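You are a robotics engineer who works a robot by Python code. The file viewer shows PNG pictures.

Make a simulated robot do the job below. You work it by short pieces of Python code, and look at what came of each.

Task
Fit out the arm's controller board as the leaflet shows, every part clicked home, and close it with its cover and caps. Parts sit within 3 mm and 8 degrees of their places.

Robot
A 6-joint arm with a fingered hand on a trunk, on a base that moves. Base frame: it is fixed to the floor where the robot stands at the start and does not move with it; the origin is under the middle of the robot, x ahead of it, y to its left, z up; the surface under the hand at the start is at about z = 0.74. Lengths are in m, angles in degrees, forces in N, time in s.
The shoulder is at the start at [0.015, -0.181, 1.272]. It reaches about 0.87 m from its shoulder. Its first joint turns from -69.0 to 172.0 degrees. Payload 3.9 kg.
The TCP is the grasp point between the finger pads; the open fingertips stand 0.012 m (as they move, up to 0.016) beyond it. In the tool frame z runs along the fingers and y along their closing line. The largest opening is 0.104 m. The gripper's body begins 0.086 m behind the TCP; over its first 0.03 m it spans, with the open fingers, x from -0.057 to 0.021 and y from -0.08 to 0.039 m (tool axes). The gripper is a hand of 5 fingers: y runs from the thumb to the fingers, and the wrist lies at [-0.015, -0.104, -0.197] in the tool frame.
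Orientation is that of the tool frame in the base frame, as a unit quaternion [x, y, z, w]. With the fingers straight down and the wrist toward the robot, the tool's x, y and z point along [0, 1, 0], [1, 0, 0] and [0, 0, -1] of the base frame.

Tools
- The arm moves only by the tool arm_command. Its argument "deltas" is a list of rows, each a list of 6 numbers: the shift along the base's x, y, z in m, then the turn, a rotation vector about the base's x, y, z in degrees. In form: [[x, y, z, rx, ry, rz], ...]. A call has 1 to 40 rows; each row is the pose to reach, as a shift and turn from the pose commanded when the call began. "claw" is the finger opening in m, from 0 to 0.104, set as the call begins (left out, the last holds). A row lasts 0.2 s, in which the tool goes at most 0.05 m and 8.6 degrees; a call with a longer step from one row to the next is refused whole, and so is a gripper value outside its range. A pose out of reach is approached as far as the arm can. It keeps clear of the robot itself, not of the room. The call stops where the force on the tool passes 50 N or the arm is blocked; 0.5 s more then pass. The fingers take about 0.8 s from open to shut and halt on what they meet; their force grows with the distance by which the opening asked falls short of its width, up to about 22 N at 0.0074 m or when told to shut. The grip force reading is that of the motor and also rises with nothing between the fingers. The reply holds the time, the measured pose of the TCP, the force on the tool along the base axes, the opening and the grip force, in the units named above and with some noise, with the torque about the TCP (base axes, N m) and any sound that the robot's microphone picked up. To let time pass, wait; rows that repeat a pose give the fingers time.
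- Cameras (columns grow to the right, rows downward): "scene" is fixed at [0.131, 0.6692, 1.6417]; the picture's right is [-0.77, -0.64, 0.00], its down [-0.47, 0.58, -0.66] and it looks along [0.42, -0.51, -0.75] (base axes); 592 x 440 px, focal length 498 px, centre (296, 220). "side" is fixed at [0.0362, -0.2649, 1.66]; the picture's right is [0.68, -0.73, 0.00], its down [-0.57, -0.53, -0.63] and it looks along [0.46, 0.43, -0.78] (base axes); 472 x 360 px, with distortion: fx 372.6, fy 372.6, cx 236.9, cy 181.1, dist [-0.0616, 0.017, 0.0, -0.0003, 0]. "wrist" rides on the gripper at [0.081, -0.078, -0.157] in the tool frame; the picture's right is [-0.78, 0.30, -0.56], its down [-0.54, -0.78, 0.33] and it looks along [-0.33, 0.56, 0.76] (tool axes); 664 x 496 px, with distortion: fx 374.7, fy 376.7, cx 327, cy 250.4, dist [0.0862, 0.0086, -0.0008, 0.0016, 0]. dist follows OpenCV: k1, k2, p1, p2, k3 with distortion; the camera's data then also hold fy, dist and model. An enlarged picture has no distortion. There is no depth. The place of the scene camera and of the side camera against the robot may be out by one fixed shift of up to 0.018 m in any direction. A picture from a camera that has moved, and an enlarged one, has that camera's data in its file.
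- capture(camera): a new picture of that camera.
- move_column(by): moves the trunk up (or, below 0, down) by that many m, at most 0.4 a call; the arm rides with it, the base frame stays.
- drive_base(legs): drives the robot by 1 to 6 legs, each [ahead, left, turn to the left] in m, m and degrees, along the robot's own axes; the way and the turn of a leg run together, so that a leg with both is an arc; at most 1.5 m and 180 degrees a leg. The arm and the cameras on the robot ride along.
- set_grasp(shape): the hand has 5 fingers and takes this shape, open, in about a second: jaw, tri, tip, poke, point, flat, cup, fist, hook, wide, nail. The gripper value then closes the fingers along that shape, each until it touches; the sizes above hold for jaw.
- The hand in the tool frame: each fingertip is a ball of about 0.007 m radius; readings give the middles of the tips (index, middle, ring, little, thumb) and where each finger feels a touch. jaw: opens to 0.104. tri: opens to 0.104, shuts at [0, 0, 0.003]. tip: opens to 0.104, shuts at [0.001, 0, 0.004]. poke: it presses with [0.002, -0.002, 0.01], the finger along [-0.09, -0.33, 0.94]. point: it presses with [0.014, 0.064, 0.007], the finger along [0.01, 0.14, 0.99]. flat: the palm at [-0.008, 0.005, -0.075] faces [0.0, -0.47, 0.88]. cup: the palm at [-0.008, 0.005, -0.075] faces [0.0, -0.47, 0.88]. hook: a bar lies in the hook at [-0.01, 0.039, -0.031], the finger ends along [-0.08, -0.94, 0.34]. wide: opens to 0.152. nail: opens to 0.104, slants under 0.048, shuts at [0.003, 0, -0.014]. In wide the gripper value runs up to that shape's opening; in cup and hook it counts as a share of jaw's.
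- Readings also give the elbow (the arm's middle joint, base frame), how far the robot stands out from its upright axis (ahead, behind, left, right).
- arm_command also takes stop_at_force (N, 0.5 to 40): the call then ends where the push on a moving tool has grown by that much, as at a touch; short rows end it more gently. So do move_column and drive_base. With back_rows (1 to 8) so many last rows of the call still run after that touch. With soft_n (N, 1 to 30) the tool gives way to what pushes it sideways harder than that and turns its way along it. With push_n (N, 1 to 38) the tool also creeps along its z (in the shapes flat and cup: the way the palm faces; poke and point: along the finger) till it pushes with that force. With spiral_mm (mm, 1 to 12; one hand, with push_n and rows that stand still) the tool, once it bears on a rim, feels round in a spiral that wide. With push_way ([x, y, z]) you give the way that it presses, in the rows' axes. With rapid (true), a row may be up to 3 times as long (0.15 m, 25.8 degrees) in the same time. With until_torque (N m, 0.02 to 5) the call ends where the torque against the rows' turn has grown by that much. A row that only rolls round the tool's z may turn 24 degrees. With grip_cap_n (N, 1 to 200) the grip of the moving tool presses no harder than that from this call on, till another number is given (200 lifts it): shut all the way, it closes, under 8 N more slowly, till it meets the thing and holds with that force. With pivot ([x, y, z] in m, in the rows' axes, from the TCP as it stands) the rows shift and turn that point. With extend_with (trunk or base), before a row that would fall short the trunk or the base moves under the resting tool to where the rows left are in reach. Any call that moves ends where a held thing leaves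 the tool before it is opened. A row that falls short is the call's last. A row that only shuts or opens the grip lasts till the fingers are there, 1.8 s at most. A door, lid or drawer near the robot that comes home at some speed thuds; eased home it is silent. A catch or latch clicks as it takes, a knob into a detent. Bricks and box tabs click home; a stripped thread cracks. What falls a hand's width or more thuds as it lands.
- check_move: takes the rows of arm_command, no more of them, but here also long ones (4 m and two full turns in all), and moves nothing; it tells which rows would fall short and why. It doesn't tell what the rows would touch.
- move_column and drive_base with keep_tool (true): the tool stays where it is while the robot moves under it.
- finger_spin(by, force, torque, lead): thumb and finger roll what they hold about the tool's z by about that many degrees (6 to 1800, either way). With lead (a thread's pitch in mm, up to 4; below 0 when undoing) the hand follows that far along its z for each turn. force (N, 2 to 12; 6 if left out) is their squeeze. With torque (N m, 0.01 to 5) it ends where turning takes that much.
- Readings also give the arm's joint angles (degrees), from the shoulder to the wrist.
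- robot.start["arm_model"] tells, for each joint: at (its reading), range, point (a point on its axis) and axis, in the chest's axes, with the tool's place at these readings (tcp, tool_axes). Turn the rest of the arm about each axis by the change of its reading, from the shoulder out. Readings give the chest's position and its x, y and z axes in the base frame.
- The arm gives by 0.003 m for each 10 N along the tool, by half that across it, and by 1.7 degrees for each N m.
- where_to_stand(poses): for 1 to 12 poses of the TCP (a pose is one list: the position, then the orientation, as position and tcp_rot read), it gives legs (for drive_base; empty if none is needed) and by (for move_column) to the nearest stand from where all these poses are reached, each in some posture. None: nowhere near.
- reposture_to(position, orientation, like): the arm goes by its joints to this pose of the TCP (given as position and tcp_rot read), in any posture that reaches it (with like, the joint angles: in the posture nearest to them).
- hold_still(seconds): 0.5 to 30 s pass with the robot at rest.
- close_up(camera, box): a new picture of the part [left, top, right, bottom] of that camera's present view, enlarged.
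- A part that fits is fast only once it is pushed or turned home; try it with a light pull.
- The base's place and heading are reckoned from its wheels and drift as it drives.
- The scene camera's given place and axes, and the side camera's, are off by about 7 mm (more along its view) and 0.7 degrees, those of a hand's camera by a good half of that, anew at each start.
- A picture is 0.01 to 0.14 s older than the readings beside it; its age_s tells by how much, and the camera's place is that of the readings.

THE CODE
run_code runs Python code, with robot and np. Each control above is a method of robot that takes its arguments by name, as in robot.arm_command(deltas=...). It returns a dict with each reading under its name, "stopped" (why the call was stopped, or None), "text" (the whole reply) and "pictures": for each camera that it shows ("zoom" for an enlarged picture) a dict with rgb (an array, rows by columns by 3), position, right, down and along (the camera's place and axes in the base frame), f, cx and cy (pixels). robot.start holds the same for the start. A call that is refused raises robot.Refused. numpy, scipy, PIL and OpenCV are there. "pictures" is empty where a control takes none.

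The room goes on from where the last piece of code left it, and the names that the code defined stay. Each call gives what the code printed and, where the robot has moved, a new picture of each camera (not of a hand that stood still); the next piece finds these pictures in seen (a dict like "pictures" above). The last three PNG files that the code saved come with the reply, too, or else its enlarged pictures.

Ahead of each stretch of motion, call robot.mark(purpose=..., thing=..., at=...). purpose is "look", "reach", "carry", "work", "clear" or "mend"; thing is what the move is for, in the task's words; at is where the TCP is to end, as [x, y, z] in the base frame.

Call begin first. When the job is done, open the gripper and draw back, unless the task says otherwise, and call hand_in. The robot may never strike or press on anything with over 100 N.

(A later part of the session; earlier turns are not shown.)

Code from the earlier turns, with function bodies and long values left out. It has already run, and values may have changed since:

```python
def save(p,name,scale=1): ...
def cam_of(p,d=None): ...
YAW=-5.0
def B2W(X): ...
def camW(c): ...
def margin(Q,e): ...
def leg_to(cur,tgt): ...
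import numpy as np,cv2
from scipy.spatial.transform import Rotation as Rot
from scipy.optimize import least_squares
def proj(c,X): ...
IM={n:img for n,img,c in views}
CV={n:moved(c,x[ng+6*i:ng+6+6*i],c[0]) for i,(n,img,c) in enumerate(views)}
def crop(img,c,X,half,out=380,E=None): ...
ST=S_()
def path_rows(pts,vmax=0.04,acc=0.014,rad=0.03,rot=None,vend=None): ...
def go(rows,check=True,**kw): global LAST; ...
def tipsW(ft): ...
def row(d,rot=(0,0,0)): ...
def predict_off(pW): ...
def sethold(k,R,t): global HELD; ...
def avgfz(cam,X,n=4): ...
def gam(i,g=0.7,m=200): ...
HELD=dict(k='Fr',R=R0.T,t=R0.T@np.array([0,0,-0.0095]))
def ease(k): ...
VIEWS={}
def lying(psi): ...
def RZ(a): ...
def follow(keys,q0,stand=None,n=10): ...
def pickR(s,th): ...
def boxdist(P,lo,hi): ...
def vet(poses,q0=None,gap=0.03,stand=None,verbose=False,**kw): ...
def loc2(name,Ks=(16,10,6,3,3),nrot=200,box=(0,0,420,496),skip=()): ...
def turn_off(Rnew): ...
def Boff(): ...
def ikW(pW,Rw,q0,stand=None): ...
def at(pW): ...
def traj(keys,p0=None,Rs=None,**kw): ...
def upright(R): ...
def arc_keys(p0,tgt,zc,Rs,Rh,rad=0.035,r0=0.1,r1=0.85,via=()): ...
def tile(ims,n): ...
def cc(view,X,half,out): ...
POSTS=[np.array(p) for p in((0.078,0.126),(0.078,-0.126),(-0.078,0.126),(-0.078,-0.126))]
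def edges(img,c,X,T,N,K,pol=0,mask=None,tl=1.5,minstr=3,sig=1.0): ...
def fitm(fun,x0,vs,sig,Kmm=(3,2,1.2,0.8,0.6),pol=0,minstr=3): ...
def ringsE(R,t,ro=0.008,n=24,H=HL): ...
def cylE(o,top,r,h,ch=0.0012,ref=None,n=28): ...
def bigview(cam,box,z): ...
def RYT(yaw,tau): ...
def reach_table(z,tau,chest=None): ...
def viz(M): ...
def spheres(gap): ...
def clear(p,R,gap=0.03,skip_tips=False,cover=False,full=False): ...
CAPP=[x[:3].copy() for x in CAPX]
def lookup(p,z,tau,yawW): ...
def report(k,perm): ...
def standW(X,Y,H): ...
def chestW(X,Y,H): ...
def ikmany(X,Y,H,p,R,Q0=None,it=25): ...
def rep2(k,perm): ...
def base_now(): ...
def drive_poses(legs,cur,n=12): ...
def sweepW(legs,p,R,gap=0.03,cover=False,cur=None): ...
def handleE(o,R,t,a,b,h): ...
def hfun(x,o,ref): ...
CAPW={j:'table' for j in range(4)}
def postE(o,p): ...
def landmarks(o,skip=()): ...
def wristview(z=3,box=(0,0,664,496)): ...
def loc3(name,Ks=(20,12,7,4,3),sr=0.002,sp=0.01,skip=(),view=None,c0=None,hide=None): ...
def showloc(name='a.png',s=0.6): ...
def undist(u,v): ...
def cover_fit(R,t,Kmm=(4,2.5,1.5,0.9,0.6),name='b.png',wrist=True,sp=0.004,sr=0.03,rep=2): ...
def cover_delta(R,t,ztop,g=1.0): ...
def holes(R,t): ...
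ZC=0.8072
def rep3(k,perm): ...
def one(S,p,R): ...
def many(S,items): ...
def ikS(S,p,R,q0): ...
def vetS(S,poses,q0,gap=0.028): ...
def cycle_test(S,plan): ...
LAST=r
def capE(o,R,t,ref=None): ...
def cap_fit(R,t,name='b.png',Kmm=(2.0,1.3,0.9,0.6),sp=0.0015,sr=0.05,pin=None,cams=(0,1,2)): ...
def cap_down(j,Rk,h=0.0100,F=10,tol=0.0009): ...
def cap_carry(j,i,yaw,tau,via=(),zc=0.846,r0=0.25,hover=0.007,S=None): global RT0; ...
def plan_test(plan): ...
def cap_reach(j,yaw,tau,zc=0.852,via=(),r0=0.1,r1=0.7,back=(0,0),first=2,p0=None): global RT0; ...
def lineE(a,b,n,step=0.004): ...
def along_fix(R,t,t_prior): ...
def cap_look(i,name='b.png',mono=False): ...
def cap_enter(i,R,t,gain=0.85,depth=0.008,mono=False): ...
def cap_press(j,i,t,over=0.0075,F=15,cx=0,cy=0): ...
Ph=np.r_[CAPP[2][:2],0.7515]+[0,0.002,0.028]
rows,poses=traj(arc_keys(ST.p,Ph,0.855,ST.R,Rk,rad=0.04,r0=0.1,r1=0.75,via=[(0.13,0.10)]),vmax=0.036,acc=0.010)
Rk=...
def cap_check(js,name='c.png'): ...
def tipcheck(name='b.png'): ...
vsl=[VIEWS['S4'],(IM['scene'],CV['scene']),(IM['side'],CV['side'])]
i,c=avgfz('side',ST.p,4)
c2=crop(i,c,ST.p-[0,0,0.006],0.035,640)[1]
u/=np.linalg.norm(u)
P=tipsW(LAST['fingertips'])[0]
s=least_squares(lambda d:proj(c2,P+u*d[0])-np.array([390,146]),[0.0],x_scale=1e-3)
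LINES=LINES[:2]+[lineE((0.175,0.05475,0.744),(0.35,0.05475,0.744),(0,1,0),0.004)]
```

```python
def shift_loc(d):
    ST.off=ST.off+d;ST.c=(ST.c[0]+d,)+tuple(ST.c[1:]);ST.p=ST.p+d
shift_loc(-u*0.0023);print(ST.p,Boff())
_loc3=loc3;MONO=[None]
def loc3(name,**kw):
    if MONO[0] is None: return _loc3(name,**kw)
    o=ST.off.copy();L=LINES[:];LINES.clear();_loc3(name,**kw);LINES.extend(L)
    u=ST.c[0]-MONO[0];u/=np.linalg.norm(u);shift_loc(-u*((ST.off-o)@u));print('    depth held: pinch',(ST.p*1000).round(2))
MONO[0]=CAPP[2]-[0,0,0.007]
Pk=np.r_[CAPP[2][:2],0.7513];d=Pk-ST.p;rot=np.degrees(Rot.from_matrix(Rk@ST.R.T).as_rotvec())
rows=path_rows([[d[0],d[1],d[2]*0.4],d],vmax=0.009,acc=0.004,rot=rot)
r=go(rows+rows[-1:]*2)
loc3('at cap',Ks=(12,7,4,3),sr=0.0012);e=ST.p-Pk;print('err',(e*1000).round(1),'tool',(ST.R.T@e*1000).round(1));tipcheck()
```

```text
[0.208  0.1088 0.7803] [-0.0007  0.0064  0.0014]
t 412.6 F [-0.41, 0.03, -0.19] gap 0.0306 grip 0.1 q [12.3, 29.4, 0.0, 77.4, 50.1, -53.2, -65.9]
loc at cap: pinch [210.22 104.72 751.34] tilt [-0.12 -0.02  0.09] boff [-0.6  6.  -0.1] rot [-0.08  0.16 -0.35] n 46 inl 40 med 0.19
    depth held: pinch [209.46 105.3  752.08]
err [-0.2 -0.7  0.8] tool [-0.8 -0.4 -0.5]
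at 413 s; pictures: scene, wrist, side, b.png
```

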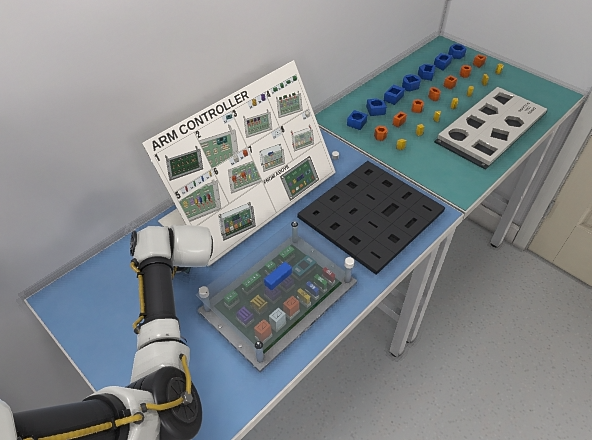

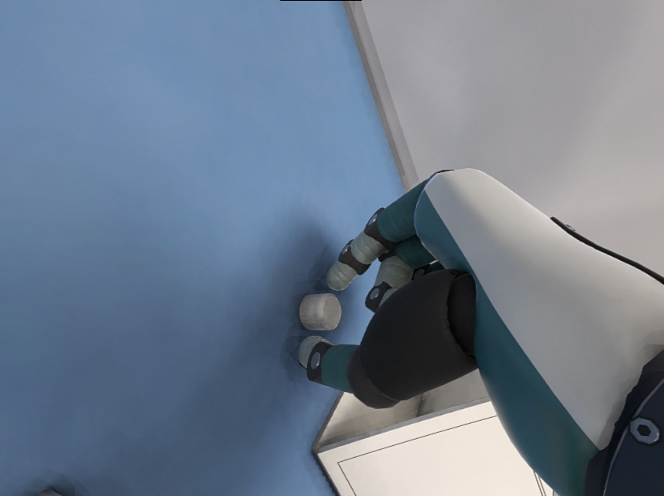

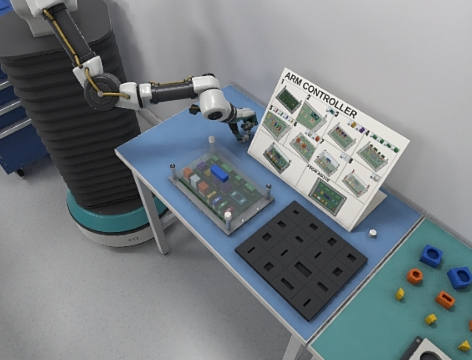

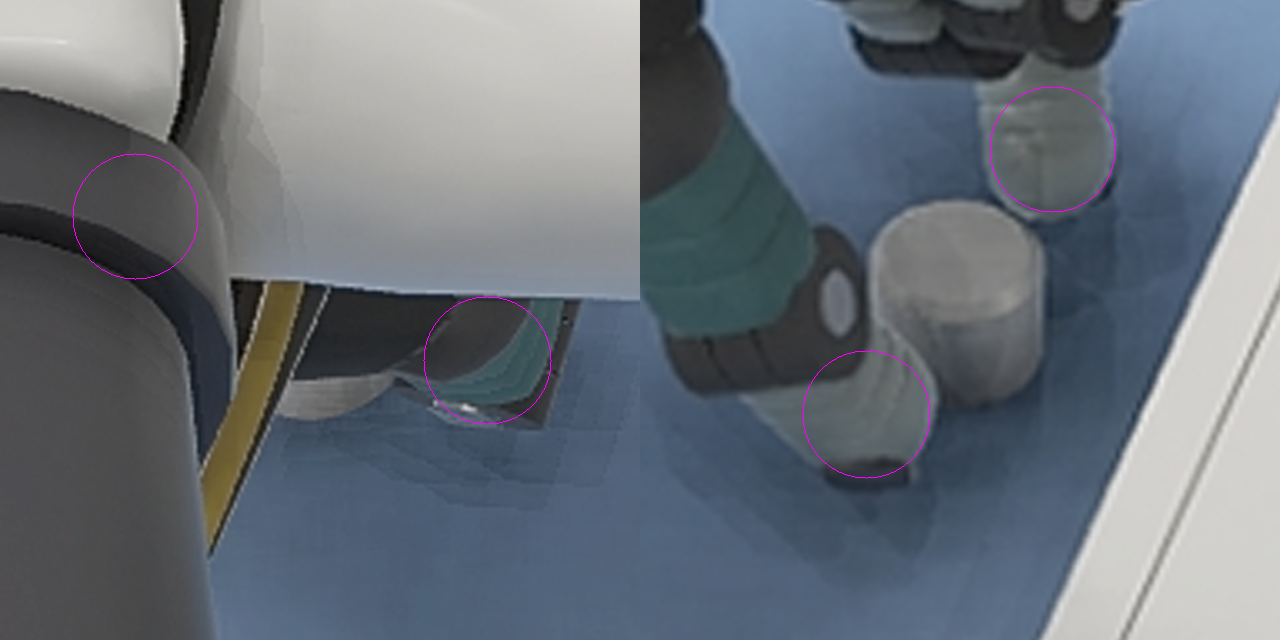

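```python
r=go([row([0,0,0])]*2,claw=0.0,grip_cap_n=10);CAPW[2]='hand';MONO[0]=None
R,t=cap_fit(np.eye(3),np.r_[CAPP[2][:2],0.7415],sr=0.02,cams=(0,2),name='c.png');sethold('cap',np.eye(3),np.r_[t[:2],0.7415]);print(HELD['t'],LAST['fingertips'])
Rh=RYT(-90,-21);tgt=np.r_[POSTS[2],0.8242]-Rh@HELD['t']
for via,r0,r1 in(([(0.16,0.14),(0.04,0.16)],0.2,0.92),((),0.22,0.92),([(0.1,0.16)],0.25,0.85),([(0.06,0.08)],0.25,0.85)):
    rows,poses=traj(arc_keys(ST.p,tgt,0.85,ST.R,Rh,rad=0.03,r0=r0,r1=r1,via=via),vmax=0.028,acc=0.005,wmax=6)
    print(via,vetS(base_now(),poses,LAST['joint angles'])[1])
```

```text
t 414.4 F [-0.15, 0.01, -0.05] gap 0.0163 grip 10.4 q [12.3, 29.4, 0.0, 77.4, 50.1, -53.3, -65.9] touch [(0, [0.0002, 0.0076, 0.0042]), (4, [0.0009, -0.0111, 0.0028])]
cap [207.84 105.89 741.5 ] axis [-0.1  0.8] moved [-1.81 -0.01  0.  ] [(51, 43), (34, 29)]
[ 0.0048 -0.0013  0.0095] [[0.0011, 0.0131, 0.0046], [-0.0082, -0.0041, -0.0552], [-0.0254, -0.0073, -0.063], [-0.0366, -0.0076, -0.0678], [0.0009, -0.0159, 0.0016]]
[(0.16, 0.14), (0.04, 0.16)] n 28 m 12 dq 12 q [-27, 50, 114, 5, -94, 80] cl (19, 'leaflet', 13)
() n 28 m 13 dq 11 q [-27, 50, 114, 5, -94, 80] cl (19, 'leaflet', 13)
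[(0.1, 0.16)] n 30 m 9 dq 10 q [-27, 50, 114, 5, -94, 80] cl (19, 'leaflet', 13)
[(0.06, 0.08)] n 30 m 12 dq 9 q [-27, 50, 114, 5, -94, 80] cl (19, 'leaflet', 13)
at 414 s; pictures: scene, wrist, side, c.png
```

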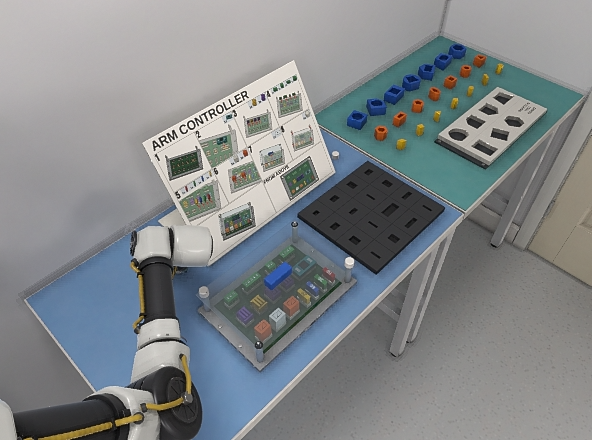

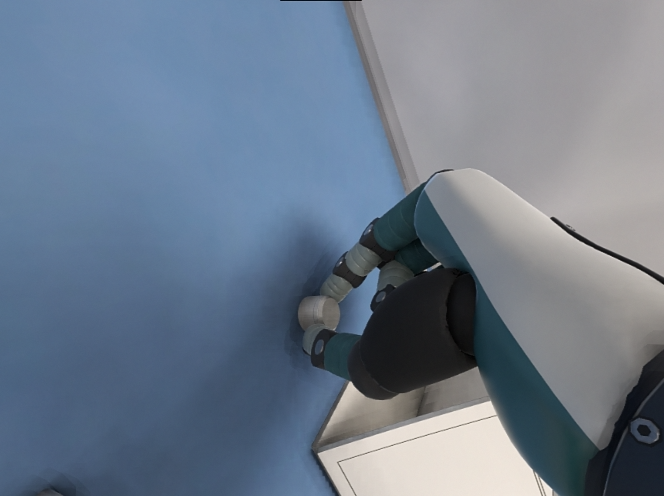

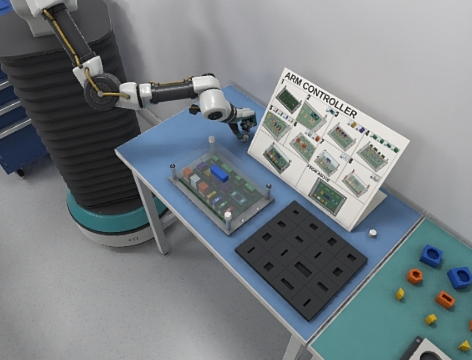

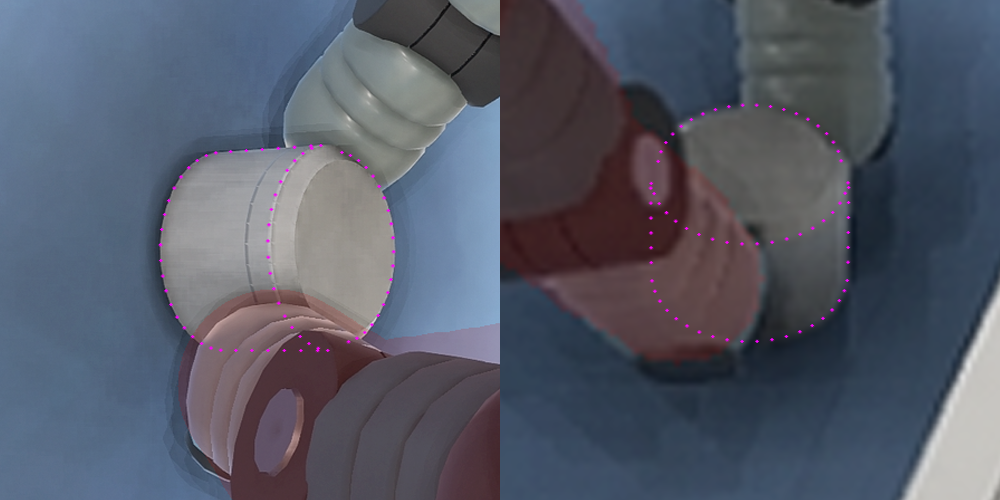

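```python
out=cap_carry(2,2,-90,-21,zc=0.85,r0=0.22,hover=0.008)
```

```text
n 28 m 13 dq 11 q [-27, 50, 114, 5, -94, 80] cl (19, 'leaflet', 13)
t 421.4 F [-0.14, -0.02, 0.13] gap 0.0162 grip 10.1 q [-25.9, 48.8, 0.0, 114.3, 3.6, -94.7, 77.8] touch [(0, [0.0005, 0.0074, 0.0033]), (4, [0.001, -0.0095, 0.0027])]
loc cap over: pinch [-78.46 123.74 833.51] tilt [ 0.15  0.15 -0.07] boff [-1.9  5.5 -0.4] rot [-0.08  0.2  -0.32] n 1124 inl 838 med 0.60
cap [-77.06 125.11 822.59] axis [-0.3 -1.2] moved [ 0.26 -0.12 -0.35] [(45, 40), (30, 24), (23, 13)]
to pin [ 0.94 -0.89  6.39]
at 421 s; pictures: scene, wrist, side, a.png, b.png
```

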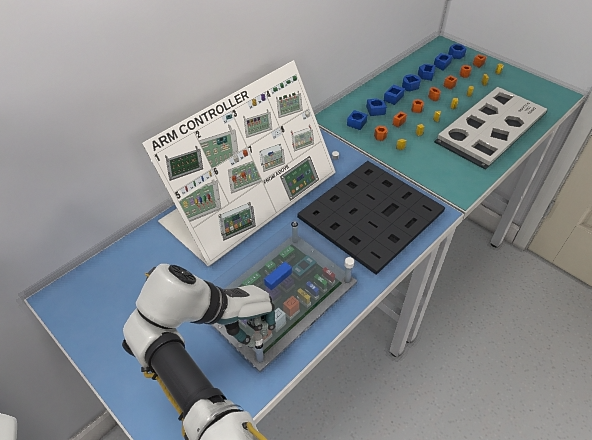

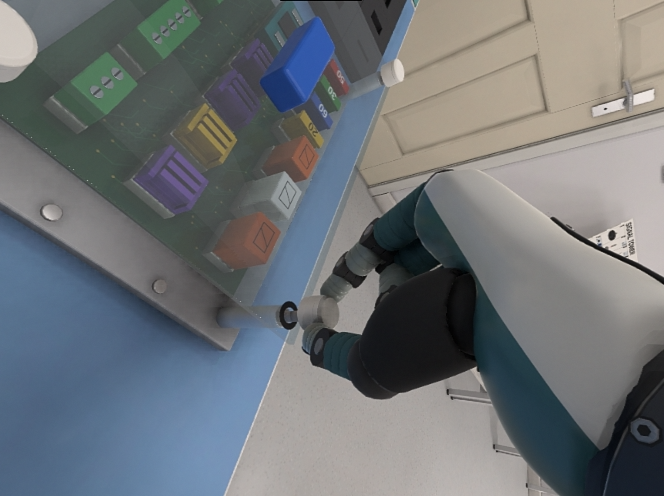

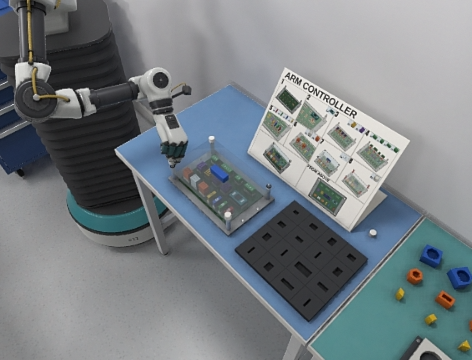

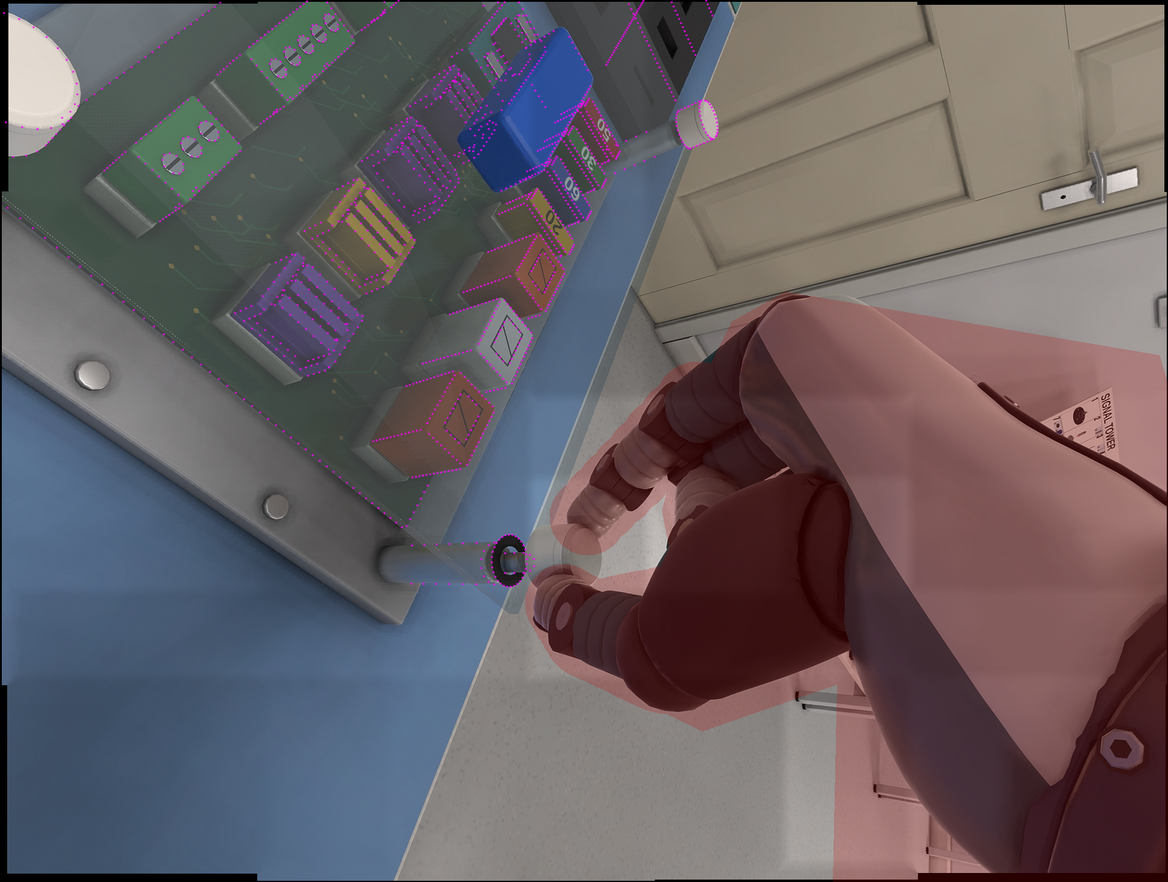

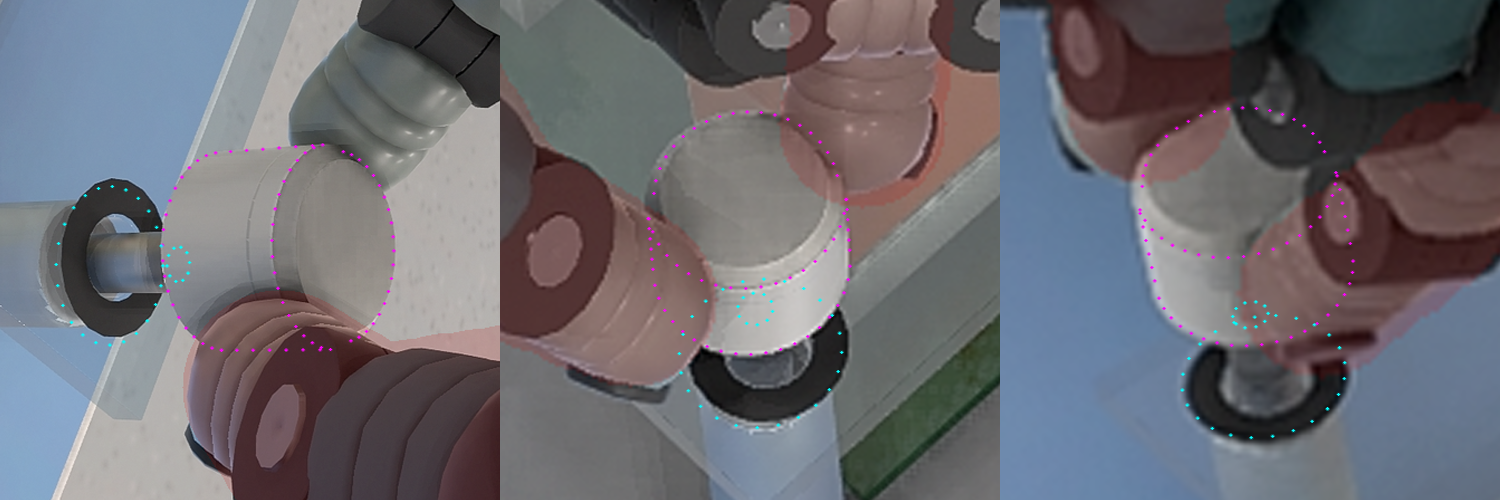

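```python
R,t=out
R,t=cap_enter(2,R,t,gain=0.65)
if t[2]-ZC<0.0035 and np.abs(t[:2]-POSTS[2]).max()<0.0012:
    ok=cap_press(2,2,t);print(ok)
    R,t=cap_fit(np.eye(3),np.r_[POSTS[2],ZC+0.0008],pin=POSTS[2],name='c.png')
```

```text
t 423.5 F [0.24, -0.24, 1.5] gap 0.0162 grip 10.2 q [-24.6, 45.2, 0.0, 111.8, 0.5, -93.2, 75.5] touch [(0, [0.0009, 0.0095, 0.0039]), (4, [0.0025, -0.0097, 0.0028])]
loc cap: pinch [-79.2  124.73 819.87] tilt [ 0.13  0.12 -0.04] boff [-2.1  5.9  0.5] rot [-0.06  0.21 -0.4 ] n 1007 inl 759 med 0.62
cap [-77.7  125.85 809.39] axis [ 0.1 -0.4] moved [ 0.16 -0.15  0.44] [(49, 44), (34, 25), (27, 23)]
to seat [ 0.3  -0.15  2.19]
t 425.4 F [-1.0, 2.6, 14.6] gap 0.0151 grip 14.9 q [-23.7, 43.5, 0.0, 110.4, -1.4, -92.3, 74.2] HEARD snap touch [(0, [0.0006, 0.0095, 0.005]), (4, [0.0005, -0.0105, 0.0015])]
t 426.7 F [-1.52, -0.94, -3.71] gap 0.0147 grip 14.6 q [-24.8, 45.1, 0.0, 112.0, 0.2, -93.2, 75.6] touch [(0, [0.0006, 0.0091, 0.0036]), (4, [0.0026, -0.0097, 0.0023])]
loc pulled: pinch [-79.81 124.98 819.22] tilt [0.04 0.12 0.01] boff [-1.1  4.6  0.8] rot [ 0.07  0.21 -0.39] n 997 inl 749 med 0.62
True
cap [-77.92 125.95 808.17] axis [0.2 0.1] moved [ 0.1  -0.04  0.17] [(43, 38), (37, 30), (20, 17)]
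at 427 s; pictures: scene, wrist, side, b.png, c.png
```

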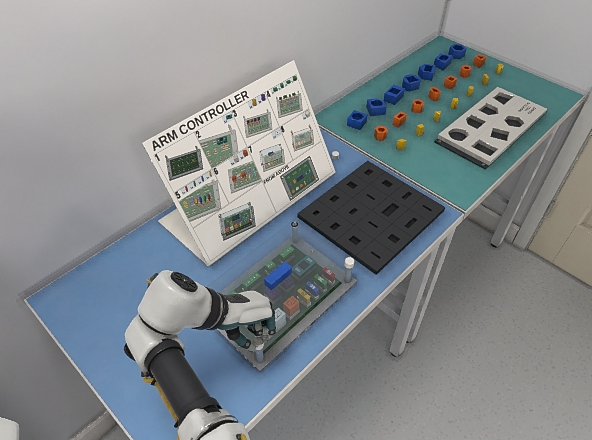

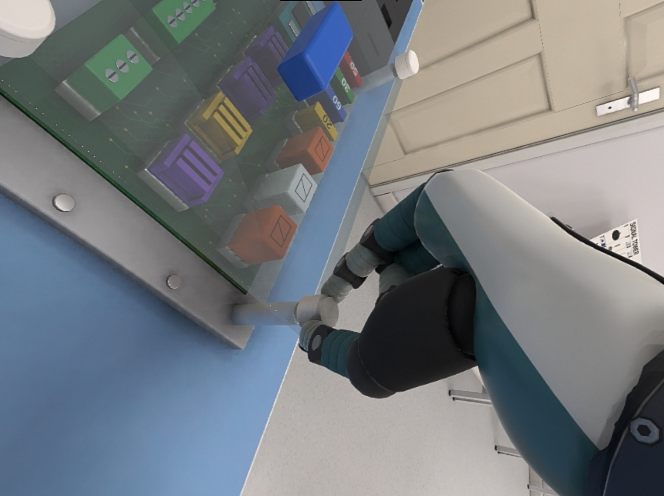

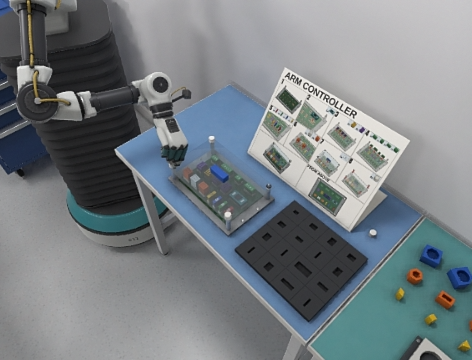

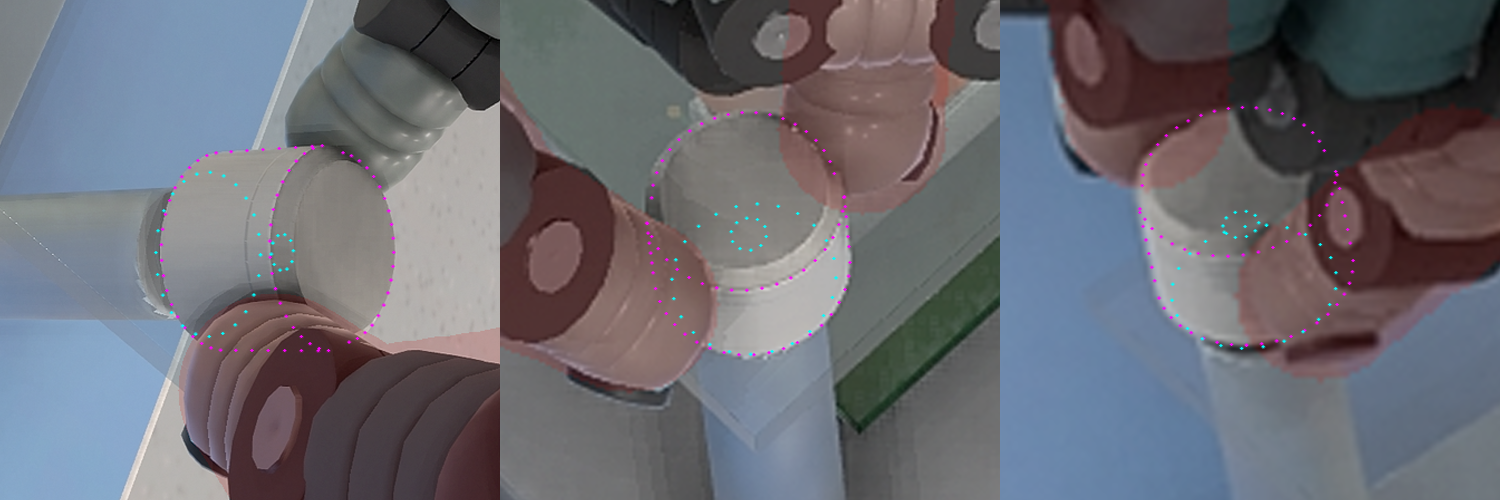

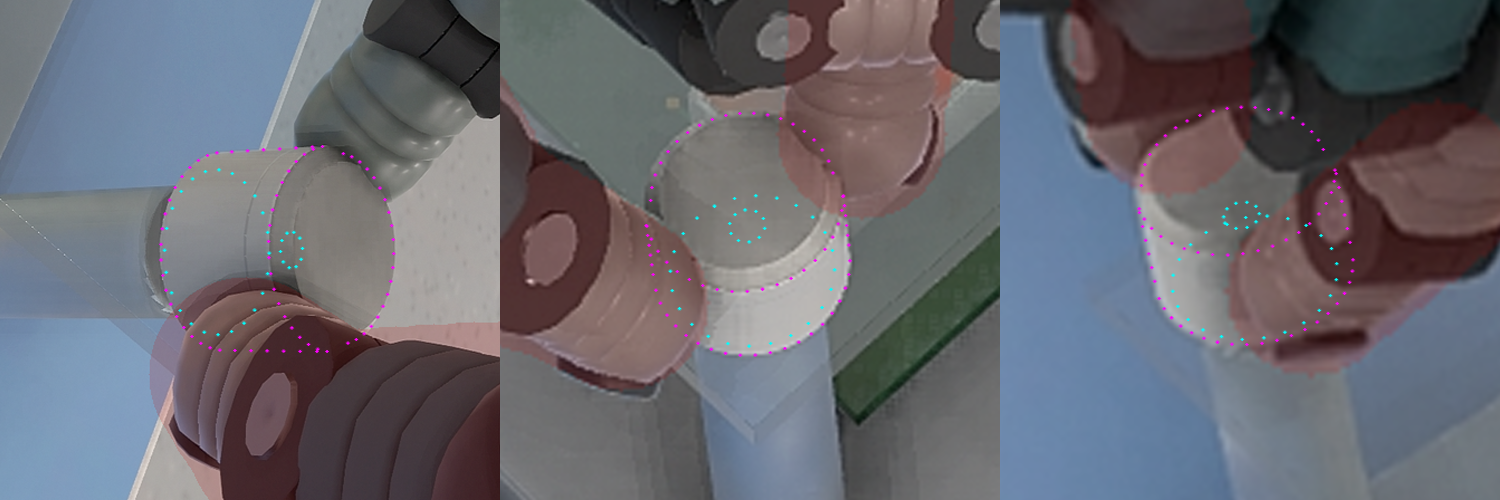

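```python
print(ST.__dict__)
print(LAST['text'])
print(CAPP,CAPW)
print(base_now())
```

```text
{'off': array([0.0019, 0.0116, 0.0007]), 'rot': array([[ 1.    ,  0.0068,  0.0037],
       [-0.0068,  1.    , -0.0012],
       [-0.0038,  0.0012,  1.    ]]), 'dyaw': np.float64(0.15999999999999998), 'c': (array([0.0566, 0.2097, 0.94  ]), array([[-0.5229, -0.6191, -0.5859],
       [-0.2973,  0.7766, -0.5554],
       [ 0.7989, -0.1162, -0.5902]]), 1151.6, 966.6751869240131, 736.593608103388), 'p': array([-0.0798,  0.125 ,  0.8192]), 'R': array([[ 0.9328,  0.0002, -0.3603],
       [ 0.0004, -1.    ,  0.0005],
       [-0.3603, -0.0006, -0.9328]]), 'cn': (array([0.0548, 0.1981, 0.9393]), array([[-0.5238, -0.624 , -0.5799],
       [-0.2999,  0.7723, -0.5601],
       [ 0.7973, -0.1195, -0.5917]]), 1151.6, 966.6751869240131, 736.593608103388), 'img': array([[[0, 0, 0],
        [0, 0, 0],
        [0, 0, 0],
        ...,
        [0, 0, 0],
        [0, 0, 0],
        [0, 0, 0]],

       [[0, 0, 0],
        [0, 0, 0],
        [0, 0, 0],
        ...,
        [0, 0, 0],
        [0, 0, 0],
        [0, 0, 0]],

       [[0, 0, 0],
        [0, 0, 0],
        [0, 0, 0],
        ...,
        [0, 0, 0],
        [0, 0, 0],
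        [0, 0, 0]],

       ...,

       [[0, 0, 0],
        [0, 0, 0],
        [0, 0, 0],
        ...,
        [0, 0, 0],
        [0, 0, 0],
        [0, 0, 0]],

       [[0, 0, 0],
        [0, 0, 0],
        [0, 0, 0],
        ...,
        [0, 0, 0],
        [0, 0, 0],
        [0, 0, 0]],

       [[0, 0, 0],
        [0, 0, 0],
        [0, 0, 0],
        ...,
        [0, 0, 0],
        [0, 0, 0],
        [0, 0, 0]]], shape=(1470, 1948, 3), dtype=uint8), 'E': array([[-0.075 ,  0.0936,  0.7526, ...,  0.    ,  2.    , 20.    ],
       [-0.075 ,  0.0966,  0.7526, ...,  0.    ,  2.    , 20.    ],
       [-0.075 ,  0.0997,  0.7526, ...,  0.    ,  2.    , 20.    ],
       ...,
       [ 0.3417,  0.0548,  0.744 , ...,  0.    ,  1.    ,  0.    ],
       [ 0.3458,  0.0548,  0.744 , ...,  0.    ,  1.    ,  0.    ],
       [ 0.35  ,  0.0548,  0.744 , ...,  0.    ,  1.    ,  0.    ]], shape=(2597, 11)), 'mk': array([[False, False, False, ..., False, False, False],
       [False, False, False, ..., False, False, False],
       [False, False, False, ..., False, False, False],
       ...,
       [False, False, False, ...,  True,  True,  True],
       [False, False, False, ...,  True,  True,  True],
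       [False, False, False, ...,  True,  True,  True]], shape=(1470, 1948))}
t: 426.7
position: [0.4597, 0.3833, 0.8226]
tcp_rot: [0.982, -0.039, -0.182, -0.008]
force: [-1.2, -1.1, -3.6]
mean force: [-1.52, -0.94, -3.71]
wrist_torque: [0.01, 0.04, 0.04]
finger_gap: 0.0147
gripper_force: 14.6
shape: tip
fingertips: [[0.0005, 0.0127, 0.0043], [-0.0079, -0.0037, -0.0597], [-0.0242, -0.0036, -0.0644], [-0.0366, -0.0048, -0.0713], [0.004, -0.0153, 0.0034]]
touch: [[0.0006, 0.0091, 0.0036], -, -, -, [0.0026, -0.0097, 0.0023]]
joint angles: [-24.8, 45.1, 0.0, 112.0, 0.2, -93.2, 75.6]
elbow: [0.2535, 0.6245, 1.048]
joints allow a turn about the tool's z of: [40.0, -20.0]
trunk travel left (down, up): [-0.375, 0.083]
robot x, y, heading: [0.511, 0.9566, -29.6]
stands out: [0.305, 0.295, 0.284, 0.557]
chest position: [0.4851, 0.9643, 1.2704]
chest axes: [[0.8661, -0.4995, -0.019], [0.4997, 0.8662, 0.0043], [0.0143, -0.0132, 0.9998]]
[array([-0.078, -0.126,  0.822]), array([0.078, 0.126, 0.822]), array([-0.078,  0.126,  0.822]), array([ 0.2085, -0.4127,  0.7557])] {0: 'post', 1: 'post', 2: 'post', 3: 'table'}
[ -0.0743   0.6982 -25.06  ]
at 427 s; pictures: none, as the robot has not moved
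```

```python
print('start base W',B2W([0,0,0]), YAW)
Pk=np.r_[CAPP[3][:2],0.7515];Pp=np.r_[POSTS[1],ZC+0.011]
print(POSTS)
for yaw in(-30,-20,-10,0,10,20):
    for tau in(0,-10,10):
        print(yaw,tau,clear(Pk,RYT(yaw,tau),0.029,True,cover=True),clear(Pk+[0,0,0.028],RYT(yaw,tau),0.029,True,cover=True))
for yaw in(-20,-10,0,10,20,30,45):
    print('post',yaw,clear(Pp,RYT(yaw,0),0.02,True,cover=True),clear(Pp,RYT(yaw,-10),0.02,True,cover=True))
for S in[(-0.48,-0.10,30),(-0.48,-0.15,30),(-0.48,-0.2,30),(-0.48,-0.25,30),(-0.48,-0.2,15),(-0.48,-0.1,15),(-0.48,-0.2,45),(-0.48,-0.3,45),(-0.48,-0.44,60),(-0.48,-0.25,0),(-0.48,-0.15,0)]:
    items=[(Pk,RYT(y,0)) for y in(-20,-10,0,10)]+[(Pp,RYT(y,0)) for y in(-10,0,15,30)]
    Q,m=many(S,items);print(S,m.round().astype(int),Q[2].round(),Q[5].round())
```

```text
start base W [-0.4989 -0.3039  0.    ] -5.0
[array([0.078, 0.126]), array([ 0.078, -0.126]), array([-0.078,  0.126]), array([-0.078, -0.126])]
-30 0 [(21, 'leaflet', 6), (37, 'table', 10)] [(25, 'leaflet', 6), (38, 'stand', 4)]
-30 -10 [(10, 'leaflet', 8), (22, 'stand', 4)] [(18, 'leaflet', 4), (22, 'stand', 4)]
-30 10 [(24, 'leaflet', 6), (35, 'table', 10)] [(28, 'leaflet', 5), (54, 'stand', 0)]
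-20 0 [(26, 'leaflet', 6), (36, 'stand', 4)] [(30, 'leaflet', 6), (36, 'stand', 4)]
-20 -10 [(14, 'leaflet', 4), (20, 'stand', 4)] [(15, 'leaflet', 4), (20, 'stand', 4)]
-20 10 [(30, 'leaflet', 6), (35, 'table', 10)] [(31, 'leaflet', 5), (50, 'stand', 0)]
-10 0 [(26, 'leaflet', 4), (33, 'stand', 4)] [(28, 'leaflet', 4), (33, 'stand', 4)]
-10 -10 [(11, 'leaflet', 4), (19, 'stand', 4)] [(12, 'leaflet', 4), (19, 'stand', 4)]
-10 10 [(35, 'leaflet', 6), (35, 'table', 10)] [(35, 'leaflet', 5), (46, 'stand', 1)]
0 0 [(24, 'leaflet', 4), (29, 'stand', 3)] [(26, 'leaflet', 4), (29, 'stand', 3)]
0 -10 [(8, 'leaflet', 4), (17, 'stand', 3)] [(10, 'leaflet', 4), (17, 'stand', 3)]
0 10 [(35, 'table', 10), (39, 'leaflet', 5)] [(39, 'leaflet', 5), (40, 'stand', 1)]
10 0 [(21, 'leaflet', 4), (25, 'stand', 3)] [(23, 'leaflet', 3), (25, 'stand', 3)]
10 -10 [(5, 'leaflet', 4), (15, 'stand', 3)] [(10, 'leaflet', 3), (15, 'stand', 3)]
10 10 [(34, 'stand', 2), (35, 'table', 10)] [(34, 'stand', 2), (35, 'leaflet', 3)]
20 0 [(19, 'leaflet', 4), (21, 'stand', 2)] [(18, 'leaflet', 3), (21, 'stand', 2)]
20 -10 [(5, 'leaflet', 4), (14, 'stand', 2)] [(6, 'leaflet', 3), (14, 'stand', 2)]
20 10 [(28, 'stand', 2), (33, 'leaflet', 3)] [(28, 'stand', 2), (30, 'leaflet', 3)]
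post -20 [(21, 'parts', 5), (29, 'posts', 10)] [(21, 'parts', 5), (30, 'posts', 10)]
post -10 [(23, 'parts', 5), (29, 'posts', 10)] [(23, 'parts', 5), (30, 'posts', 10)]
post 0 [(25, 'parts', 5), (29, 'posts', 10)] [(24, 'parts', 5), (30, 'posts', 10)]
post 10 [(26, 'parts', 5), (29, 'posts', 10)] [(26, 'parts', 5), (30, 'posts', 10)]
post 20 [(28, 'parts', 5), (29, 'posts', 10)] [(28, 'parts', 5), (30, 'posts', 10)]
post 30 [(29, 'posts', 10), (30, 'parts', 5)] [(30, 'parts', 5), (30, 'posts', 10)]
post 45 [(29, 'posts', 10), (30, 'parts', 0)] [(30, 'parts', 0), (30, 'posts', 10)]
(-0.48, -0.1, 30) [15 15 15 14  9 12 19 27] [ 13.  41.   0.  58.  32. -41.  14.] [  7.   4.   0. 100. -15. -74.  31.]
(-0.48, -0.15, 30) [16 17 17 17  0  3  8 16] [ 14.  36.   0.  62.  23. -44.  20.] [ 11.  -4.   0.  95. -22. -72.  30.]
(-0.48, -0.2, 30) [17 18 18 18 -7 -5  0  6] [ 16.  30.   0.  64.  16. -47.  23.] [ 15. -10.   0.  88. -29. -70.  32.]
(-0.48, -0.25, 30) [ 16  17  18  19 -11 -10  -7  -1] [ 19.  25.   0.  65.   8. -50.  26.] [ 19. -15.   0.  80. -35. -68.  35.]
(-0.48, -0.2, 15) [  6   8   9   8 -50 -50 -20 -14] [ 36.  13.   0.  45.   6. -44.   8.] [ 21. -23.   0.  75. -37. -62.  24.]
(-0.48, -0.1, 15) [  4   5   4   2 -12  -9  -4   3] [ 39.  23.   0.  37.  21. -40.  -5.] [ 16. -13.   0.  88. -23. -67.  16.]
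(-0.48, -0.2, 45) [23 24 24 21 14 17 23 31] [-13.  50.   0.  75.  23. -38.  53.] [  5.   8.   0. 101. -18. -78.  46.]
(-0.48, -0.3, 45) [22 24 24 24  4  5  8 14] [ -0.  38.   0.  76.  11. -50.  49.] [ 17.  -4.   0.  85. -31. -75.  46.]
(-0.48, -0.44, 60) [23 25 26 26 18 18 19 23] [ -5.  40.   0.  79.   6. -57.  68.] [ 26.   1.   0.  70. -31. -77.  62.]
(-0.48, -0.25, 0) [-50 -50 -50 -50 -50 -50 -50 -50] [  91.    2.    0.    2. -114.    3.  111.] [ 24. -23.   0.  61. -52. -56.  23.]
(-0.48, -0.15, 0) [-50 -50 -50 -50 -50 -50 -50 -50] [ 59.   3.   0.   7.   5. -28.  -5.] [ 22. -23.   0.  70. -38. -58.  12.]
at 427 s; pictures: none, as the robot has not moved
```

```python
for S in[(-0.48,-0.10,35),(-0.48,-0.10,40),(-0.48,-0.15,40),(-0.48,-0.1,45),(-0.48,-0.15,45),(-0.48,-0.05,40)]:
    items=[(Pk,RYT(y,0)) for y in(-10,0,10)]+[(Pp,RYT(y,0)) for y in(-10,0,15,30)]
    Q,m=many(S,items);print(S,m.round().astype(int),Q[1].round(),Q[5].round())
cur=base_now();V=(-0.46,0.55,0);S6=(-0.485,-0.13,40)
legs=[leg_to(cur,V),leg_to(V,S6)];print(legs)
pl=ST.p+[0,0,0.06]
pw,Rw=sweepW(legs,pl,ST.R,cover=True)
```

```text
(-0.48, -0.1, 35) [17 17 16 17 20 28 32] [  2.  47.   0.  62.  36. -37.  23.] [ -0.  17.   0. 107.   2. -71.  26.]
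(-0.48, -0.1, 40) [19 19 17 25 31 30 29] [-10.  53.   0.  66.  38. -32.  34.] [ -7.  25.   0. 110.   4. -69.  36.]
(-0.48, -0.15, 40) [21 21 21 15 18 25 32] [ -7.  49.   0.  70.  29. -37.  39.] [  0.  14.   0. 106.  -3. -72.  30.]
(-0.48, -0.1, 45) [18 12  8 30 29 27 27] [-23.  59.   0.  67.  38. -24.  48.] [-15.  35.   0. 113.   7. -66.  48.]
(-0.48, -0.15, 45) [22 19 14 23 28 31 29] [-19.  55.   0.  72.  29. -31.  52.] [ -6.  22.   0. 109.   0. -71.  39.]
(-0.48, -0.05, 40) [16 15 14 30 29 28 28] [-11.  56.   0.  59.  51. -27.  22.] [-17.  38.   0. 112.  11. -62.  45.]
[[-0.3471305334906153, -0.23014120193359786, 25.060000000000002], [-0.2613410418180691, -0.6434277222140827, 40.0]]
[-74. 698. -25.] table 321 hand [-80. 125. 879.] -90 (56, 'posts', 5)
[-126.  689.  -22.] table 312 hand [-100.  116.  879.] -87 (57, 'posts', 5)
[-176.  677.  -19.] table 301 hand [-119.  107.  879.] -84 (64, 'posts', 5)
[-226.  663.  -16.] table 296 hand [-138.   96.  879.] -81 (76, 'posts', 5)
[-275.  645.  -13.] table 296 hand [-156.   85.  879.] -77 (87, 'cover', 0)
[-323.  625.   -9.] table 303 hand [-174.   72.  879.] -74 (98, 'cover', 0)
[-370.  603.   -6.] table 316 hand [-191.   58.  879.] -71 (110, 'cover', 0)
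[-416.  578.   -3.] table 334 hand [-207.   44.  879.] -68 (122, 'cover', 0)
[-460.  550.    0.] table 356 hand [-222.   28.  879.] -65 (133, 'cover', 1)
[-460.  550.    0.] table 356 hand [-222.   28.  879.] -65 (133, 'cover', 1)
[-489.  468.    5.] table 352 hand [-207.  -31.  879.] -60 (120, 'cover', 1)
[-511.  384.   10.] table 362 hand [-186.  -88.  879.] -55 (101, 'posts', 1)
[-525.  299.   15.] table 376 hand [-161. -144.  879.] -50 (84, 'posts', 0)
[-532.  212.   20.] table 383 hand [-131. -197.  879.] -45 (92, 'posts', 5)
[-532.  125.   25.] table 383 hand [ -96. -247.  879.] -40 (113, 'cover', 5)
[-524.   39.   30.] table 375 hand [ -57. -294.  879.] -35 (116, 'tray', 0)
[-508.  -46.   35.] table 359 hand [ -14. -337.  879.] -30 (116, 'tray', 0)
[-485. -130.   40.] table 336 hand [  32. -377.  879.] -25 (116, 'tray', 0)
at 427 s; pictures: none, as the robot has not moved
```

```python
V=(-0.43,0.655,-5);S6=(-0.485,-0.13,40)
cur=base_now();legs=[leg_to(cur,V),leg_to(V,S6)];print(legs)
pl=ST.p+[0,0,0.055]
pw,Rw=sweepW(legs,pl,ST.R,cover=True)
rows=path_rows([[0,0,0.055]],vmax=0.02,acc=0.007)
robot.mark(purpose='clear',thing='cap',at=at(pl))
r=go([row([0,0,0])]*2+rows,claw=0.029)
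predict_off(pl)
loc3('lifted',Ks=(12,7,4,3));showloc(s=0.5)
cap_check([(1,0),(0,3),(2,2)])
```

```text
[[-0.3340425471254349, -0.13461384550561423, 20.060000000000002], [-0.2960593731040335, -0.7512903792208487, 45.0]]
[-74. 698. -25.] table 321 hand [-80. 125. 874.] -90 (51, 'posts', 5)
[-119.  700.  -23.] table 323 hand [-100.  127.  874.] -87 (53, 'posts', 0)
[-164.  699.  -20.] table 322 hand [-120.  128.  874.] -85 (60, 'posts', 0)
[-209.  697.  -18.] table 325 hand [-140.  128.  874.] -82 (71, 'posts', 0)
[-254.  692.  -15.] table 332 hand [-160.  127.  874.] -80 (85, 'posts', 0)
[-299.  686.  -13.] table 343 hand [-180.  125.  874.] -77 (100, 'cover', 0)
[-343.  677.  -10.] table 358 hand [-199.  122.  874.] -75 (115, 'cover', 0)
[-387.  667.   -8.] table 375 hand [-219.  119.  874.] -72 (130, 'cover', 1)
[-430.  655.   -5.] table 395 hand [-239.  115.  874.] -70 (145, 'cover', 1)
[-430.  655.   -5.] table 395 hand [-239.  115.  874.] -70 (145, 'cover', 1)
[-471.  563.    1.] table 371 hand [-227.   44.  874.] -64 (133, 'cover', 1)
[-502.  467.    6.] table 364 hand [-209.  -26.  874.] -59 (117, 'cover', 1)
[-524.  368.   12.] table 375 hand [-184.  -93.  874.] -53 (95, 'posts', 1)
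[-536.  268.   18.] table 387 hand [-152. -158.  874.] -47 (80, 'posts', 0)
[-538.  167.   23.] table 389 hand [-114. -219.  874.] -42 (95, 'cover', 5)
[-530.   66.   29.] table 381 hand [ -71. -276.  874.] -36 (111, 'tray', 0)
[-512.  -33.   34.] table 363 hand [ -22. -329.  874.] -31 (111, 'tray', 0)
[-485. -130.   40.] table 336 hand [  32. -377.  874.] -25 (111, 'tray', 0)
Traceback (most recent call last):
  File "code187", line 7, in <module>
    r=go([row([0,0,0])]*2+rows,claw=0.029)
  File "code36", line 59, in go
    if 'every row is in reach' not in t: raise RuntimeError(t)
                                         ^^^^^^^^^^^^^^^^^^^^^
RuntimeError: would fall short: row 8 (row 8: the arm can't take that pose from this posture; short by 0.005 m and 0.0 degrees; another posture of the arm reaches the last pose; with extend_with the robot looks for a place from which the rows are in reach)
fingertips at the last pose, as now bent (base frame): [[0.457, 0.372, 0.874], [0.473, 0.386, 0.936], [0.459, 0.389, 0.948], [0.45, 0.39, 0.958], [0.462, 0.399, 0.874]]
at 427 s; pictures: scene, wrist, side
```

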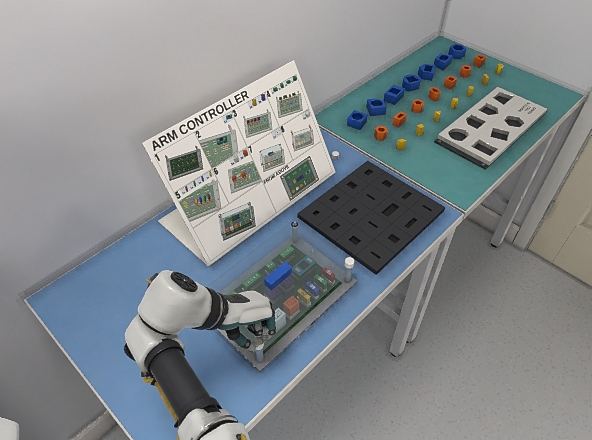

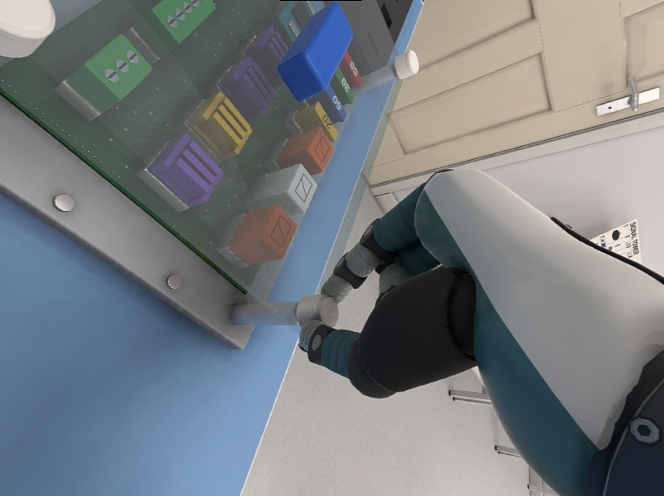

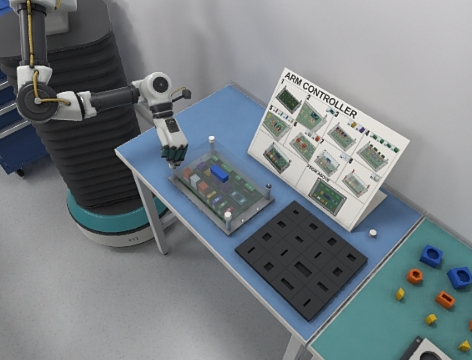

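```python
p=seen['side'];cs=camW(cam_of(p)) if 'cam_of' in globals() else None
def bp(p,u,v,z=0):
    d=np.array(p['along'])+np.array(p['right'])*(u-p['cx'])/p['f']+np.array(p['down'])*(v-p['cy'])/p['f'];o=np.array(p['position'])
    return B2W(o+d*(z-o[2])/d[2])
for uv in[(20,174),(2,178),(40,160)]: print(uv,bp(p,*uv).round(3))
print('base bottom',bp(p,118,250).round(3))
z=robot.close_up(camera='side',box=[0,0,200,270])
from PIL import Image
Image.fromarray(z['pictures']['zoom']['rgb']).save('a.png')
for tau in(-21,-15,-10,0):
  for yaw in(-90,-80,-70):
    for dx in(0,-0.03):
        q,e=ikS(base_now(),ST.p+[dx,0,0.055],RYT(yaw,tau),np.array(LAST['joint angles']));print(tau,yaw,dx,q.round(),int(margin(q,np.array(e))))
```

```text
(20, 174) [-0.433  1.321  0.   ]
(2, 178) [-0.522  1.361  0.   ]
(40, 160) [-0.3    1.348  0.   ]
base bottom [-0.271  0.503  0.   ]
-21 -90 0 [-38.  70.   0. 123.  19. -93.  97.] -50
-21 -90 -0.03 [-55.  90.   0. 126.  30. -84. 119.] -50
-21 -80 0 [-51.  85.   0. 126.  21. -82. 107.] -50
-21 -80 -0.03 [-59.  90.   0. 127.  21. -79. 116.] -50
-21 -70 0 [-56.  87.   0. 127.  15. -75. 105.] -50
-21 -70 -0.03 [-63.  89.   0. 127.  11. -73. 110.] -50
-15 -90 0 [-52.  89.   0. 126.  28. -80. 120.] -50
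-15 -90 -0.03 [-58.  91.   0. 128.  27. -79. 125.] -50
-15 -80 0 [-57.  91.   0. 127.  20. -74. 118.] -50
-15 -80 -0.03 [-62.  90.   0. 128.  18. -73. 120.] -50
-15 -70 0 [-60.  89.   0. 126.  12. -67. 112.] -50
-15 -70 -0.03 [-65.  88.   0. 127.   8. -65. 114.] -50
-10 -90 0 [-54.  89.   0. 128.  26. -76. 124.] -50
-10 -90 -0.03 [-59.  88.   0. 129.  25. -75. 127.] -50
-10 -80 0 [-59.  90.   0. 127.  18. -68. 121.] -50
-10 -80 -0.03 [-64.  89.   0. 129.  15. -66. 122.] -50
-10 -70 0 [-61.  89.   0. 126.   9. -60. 115.] -50
-10 -70 -0.03 [-66.  87.   0. 127.   4. -57. 117.] -50
0 -90 0 [-57.  85.   0. 131.  23. -66. 126.] -50
0 -90 -0.03 [-62.  85.   0. 136.  27. -62. 123.] -50
0 -80 0 [-63.  87.   0. 129.  11. -53. 124.] -50
0 -80 -0.03 [-66.  85.   0. 130.   5. -49. 125.] -50
0 -70 0 [-65.  85.   0. 125.   0. -42. 119.] -50
0 -70 -0.03 [-66.  81.   0. 125.  -7. -36. 121.] -50
at 427 s; pictures: a.png
```

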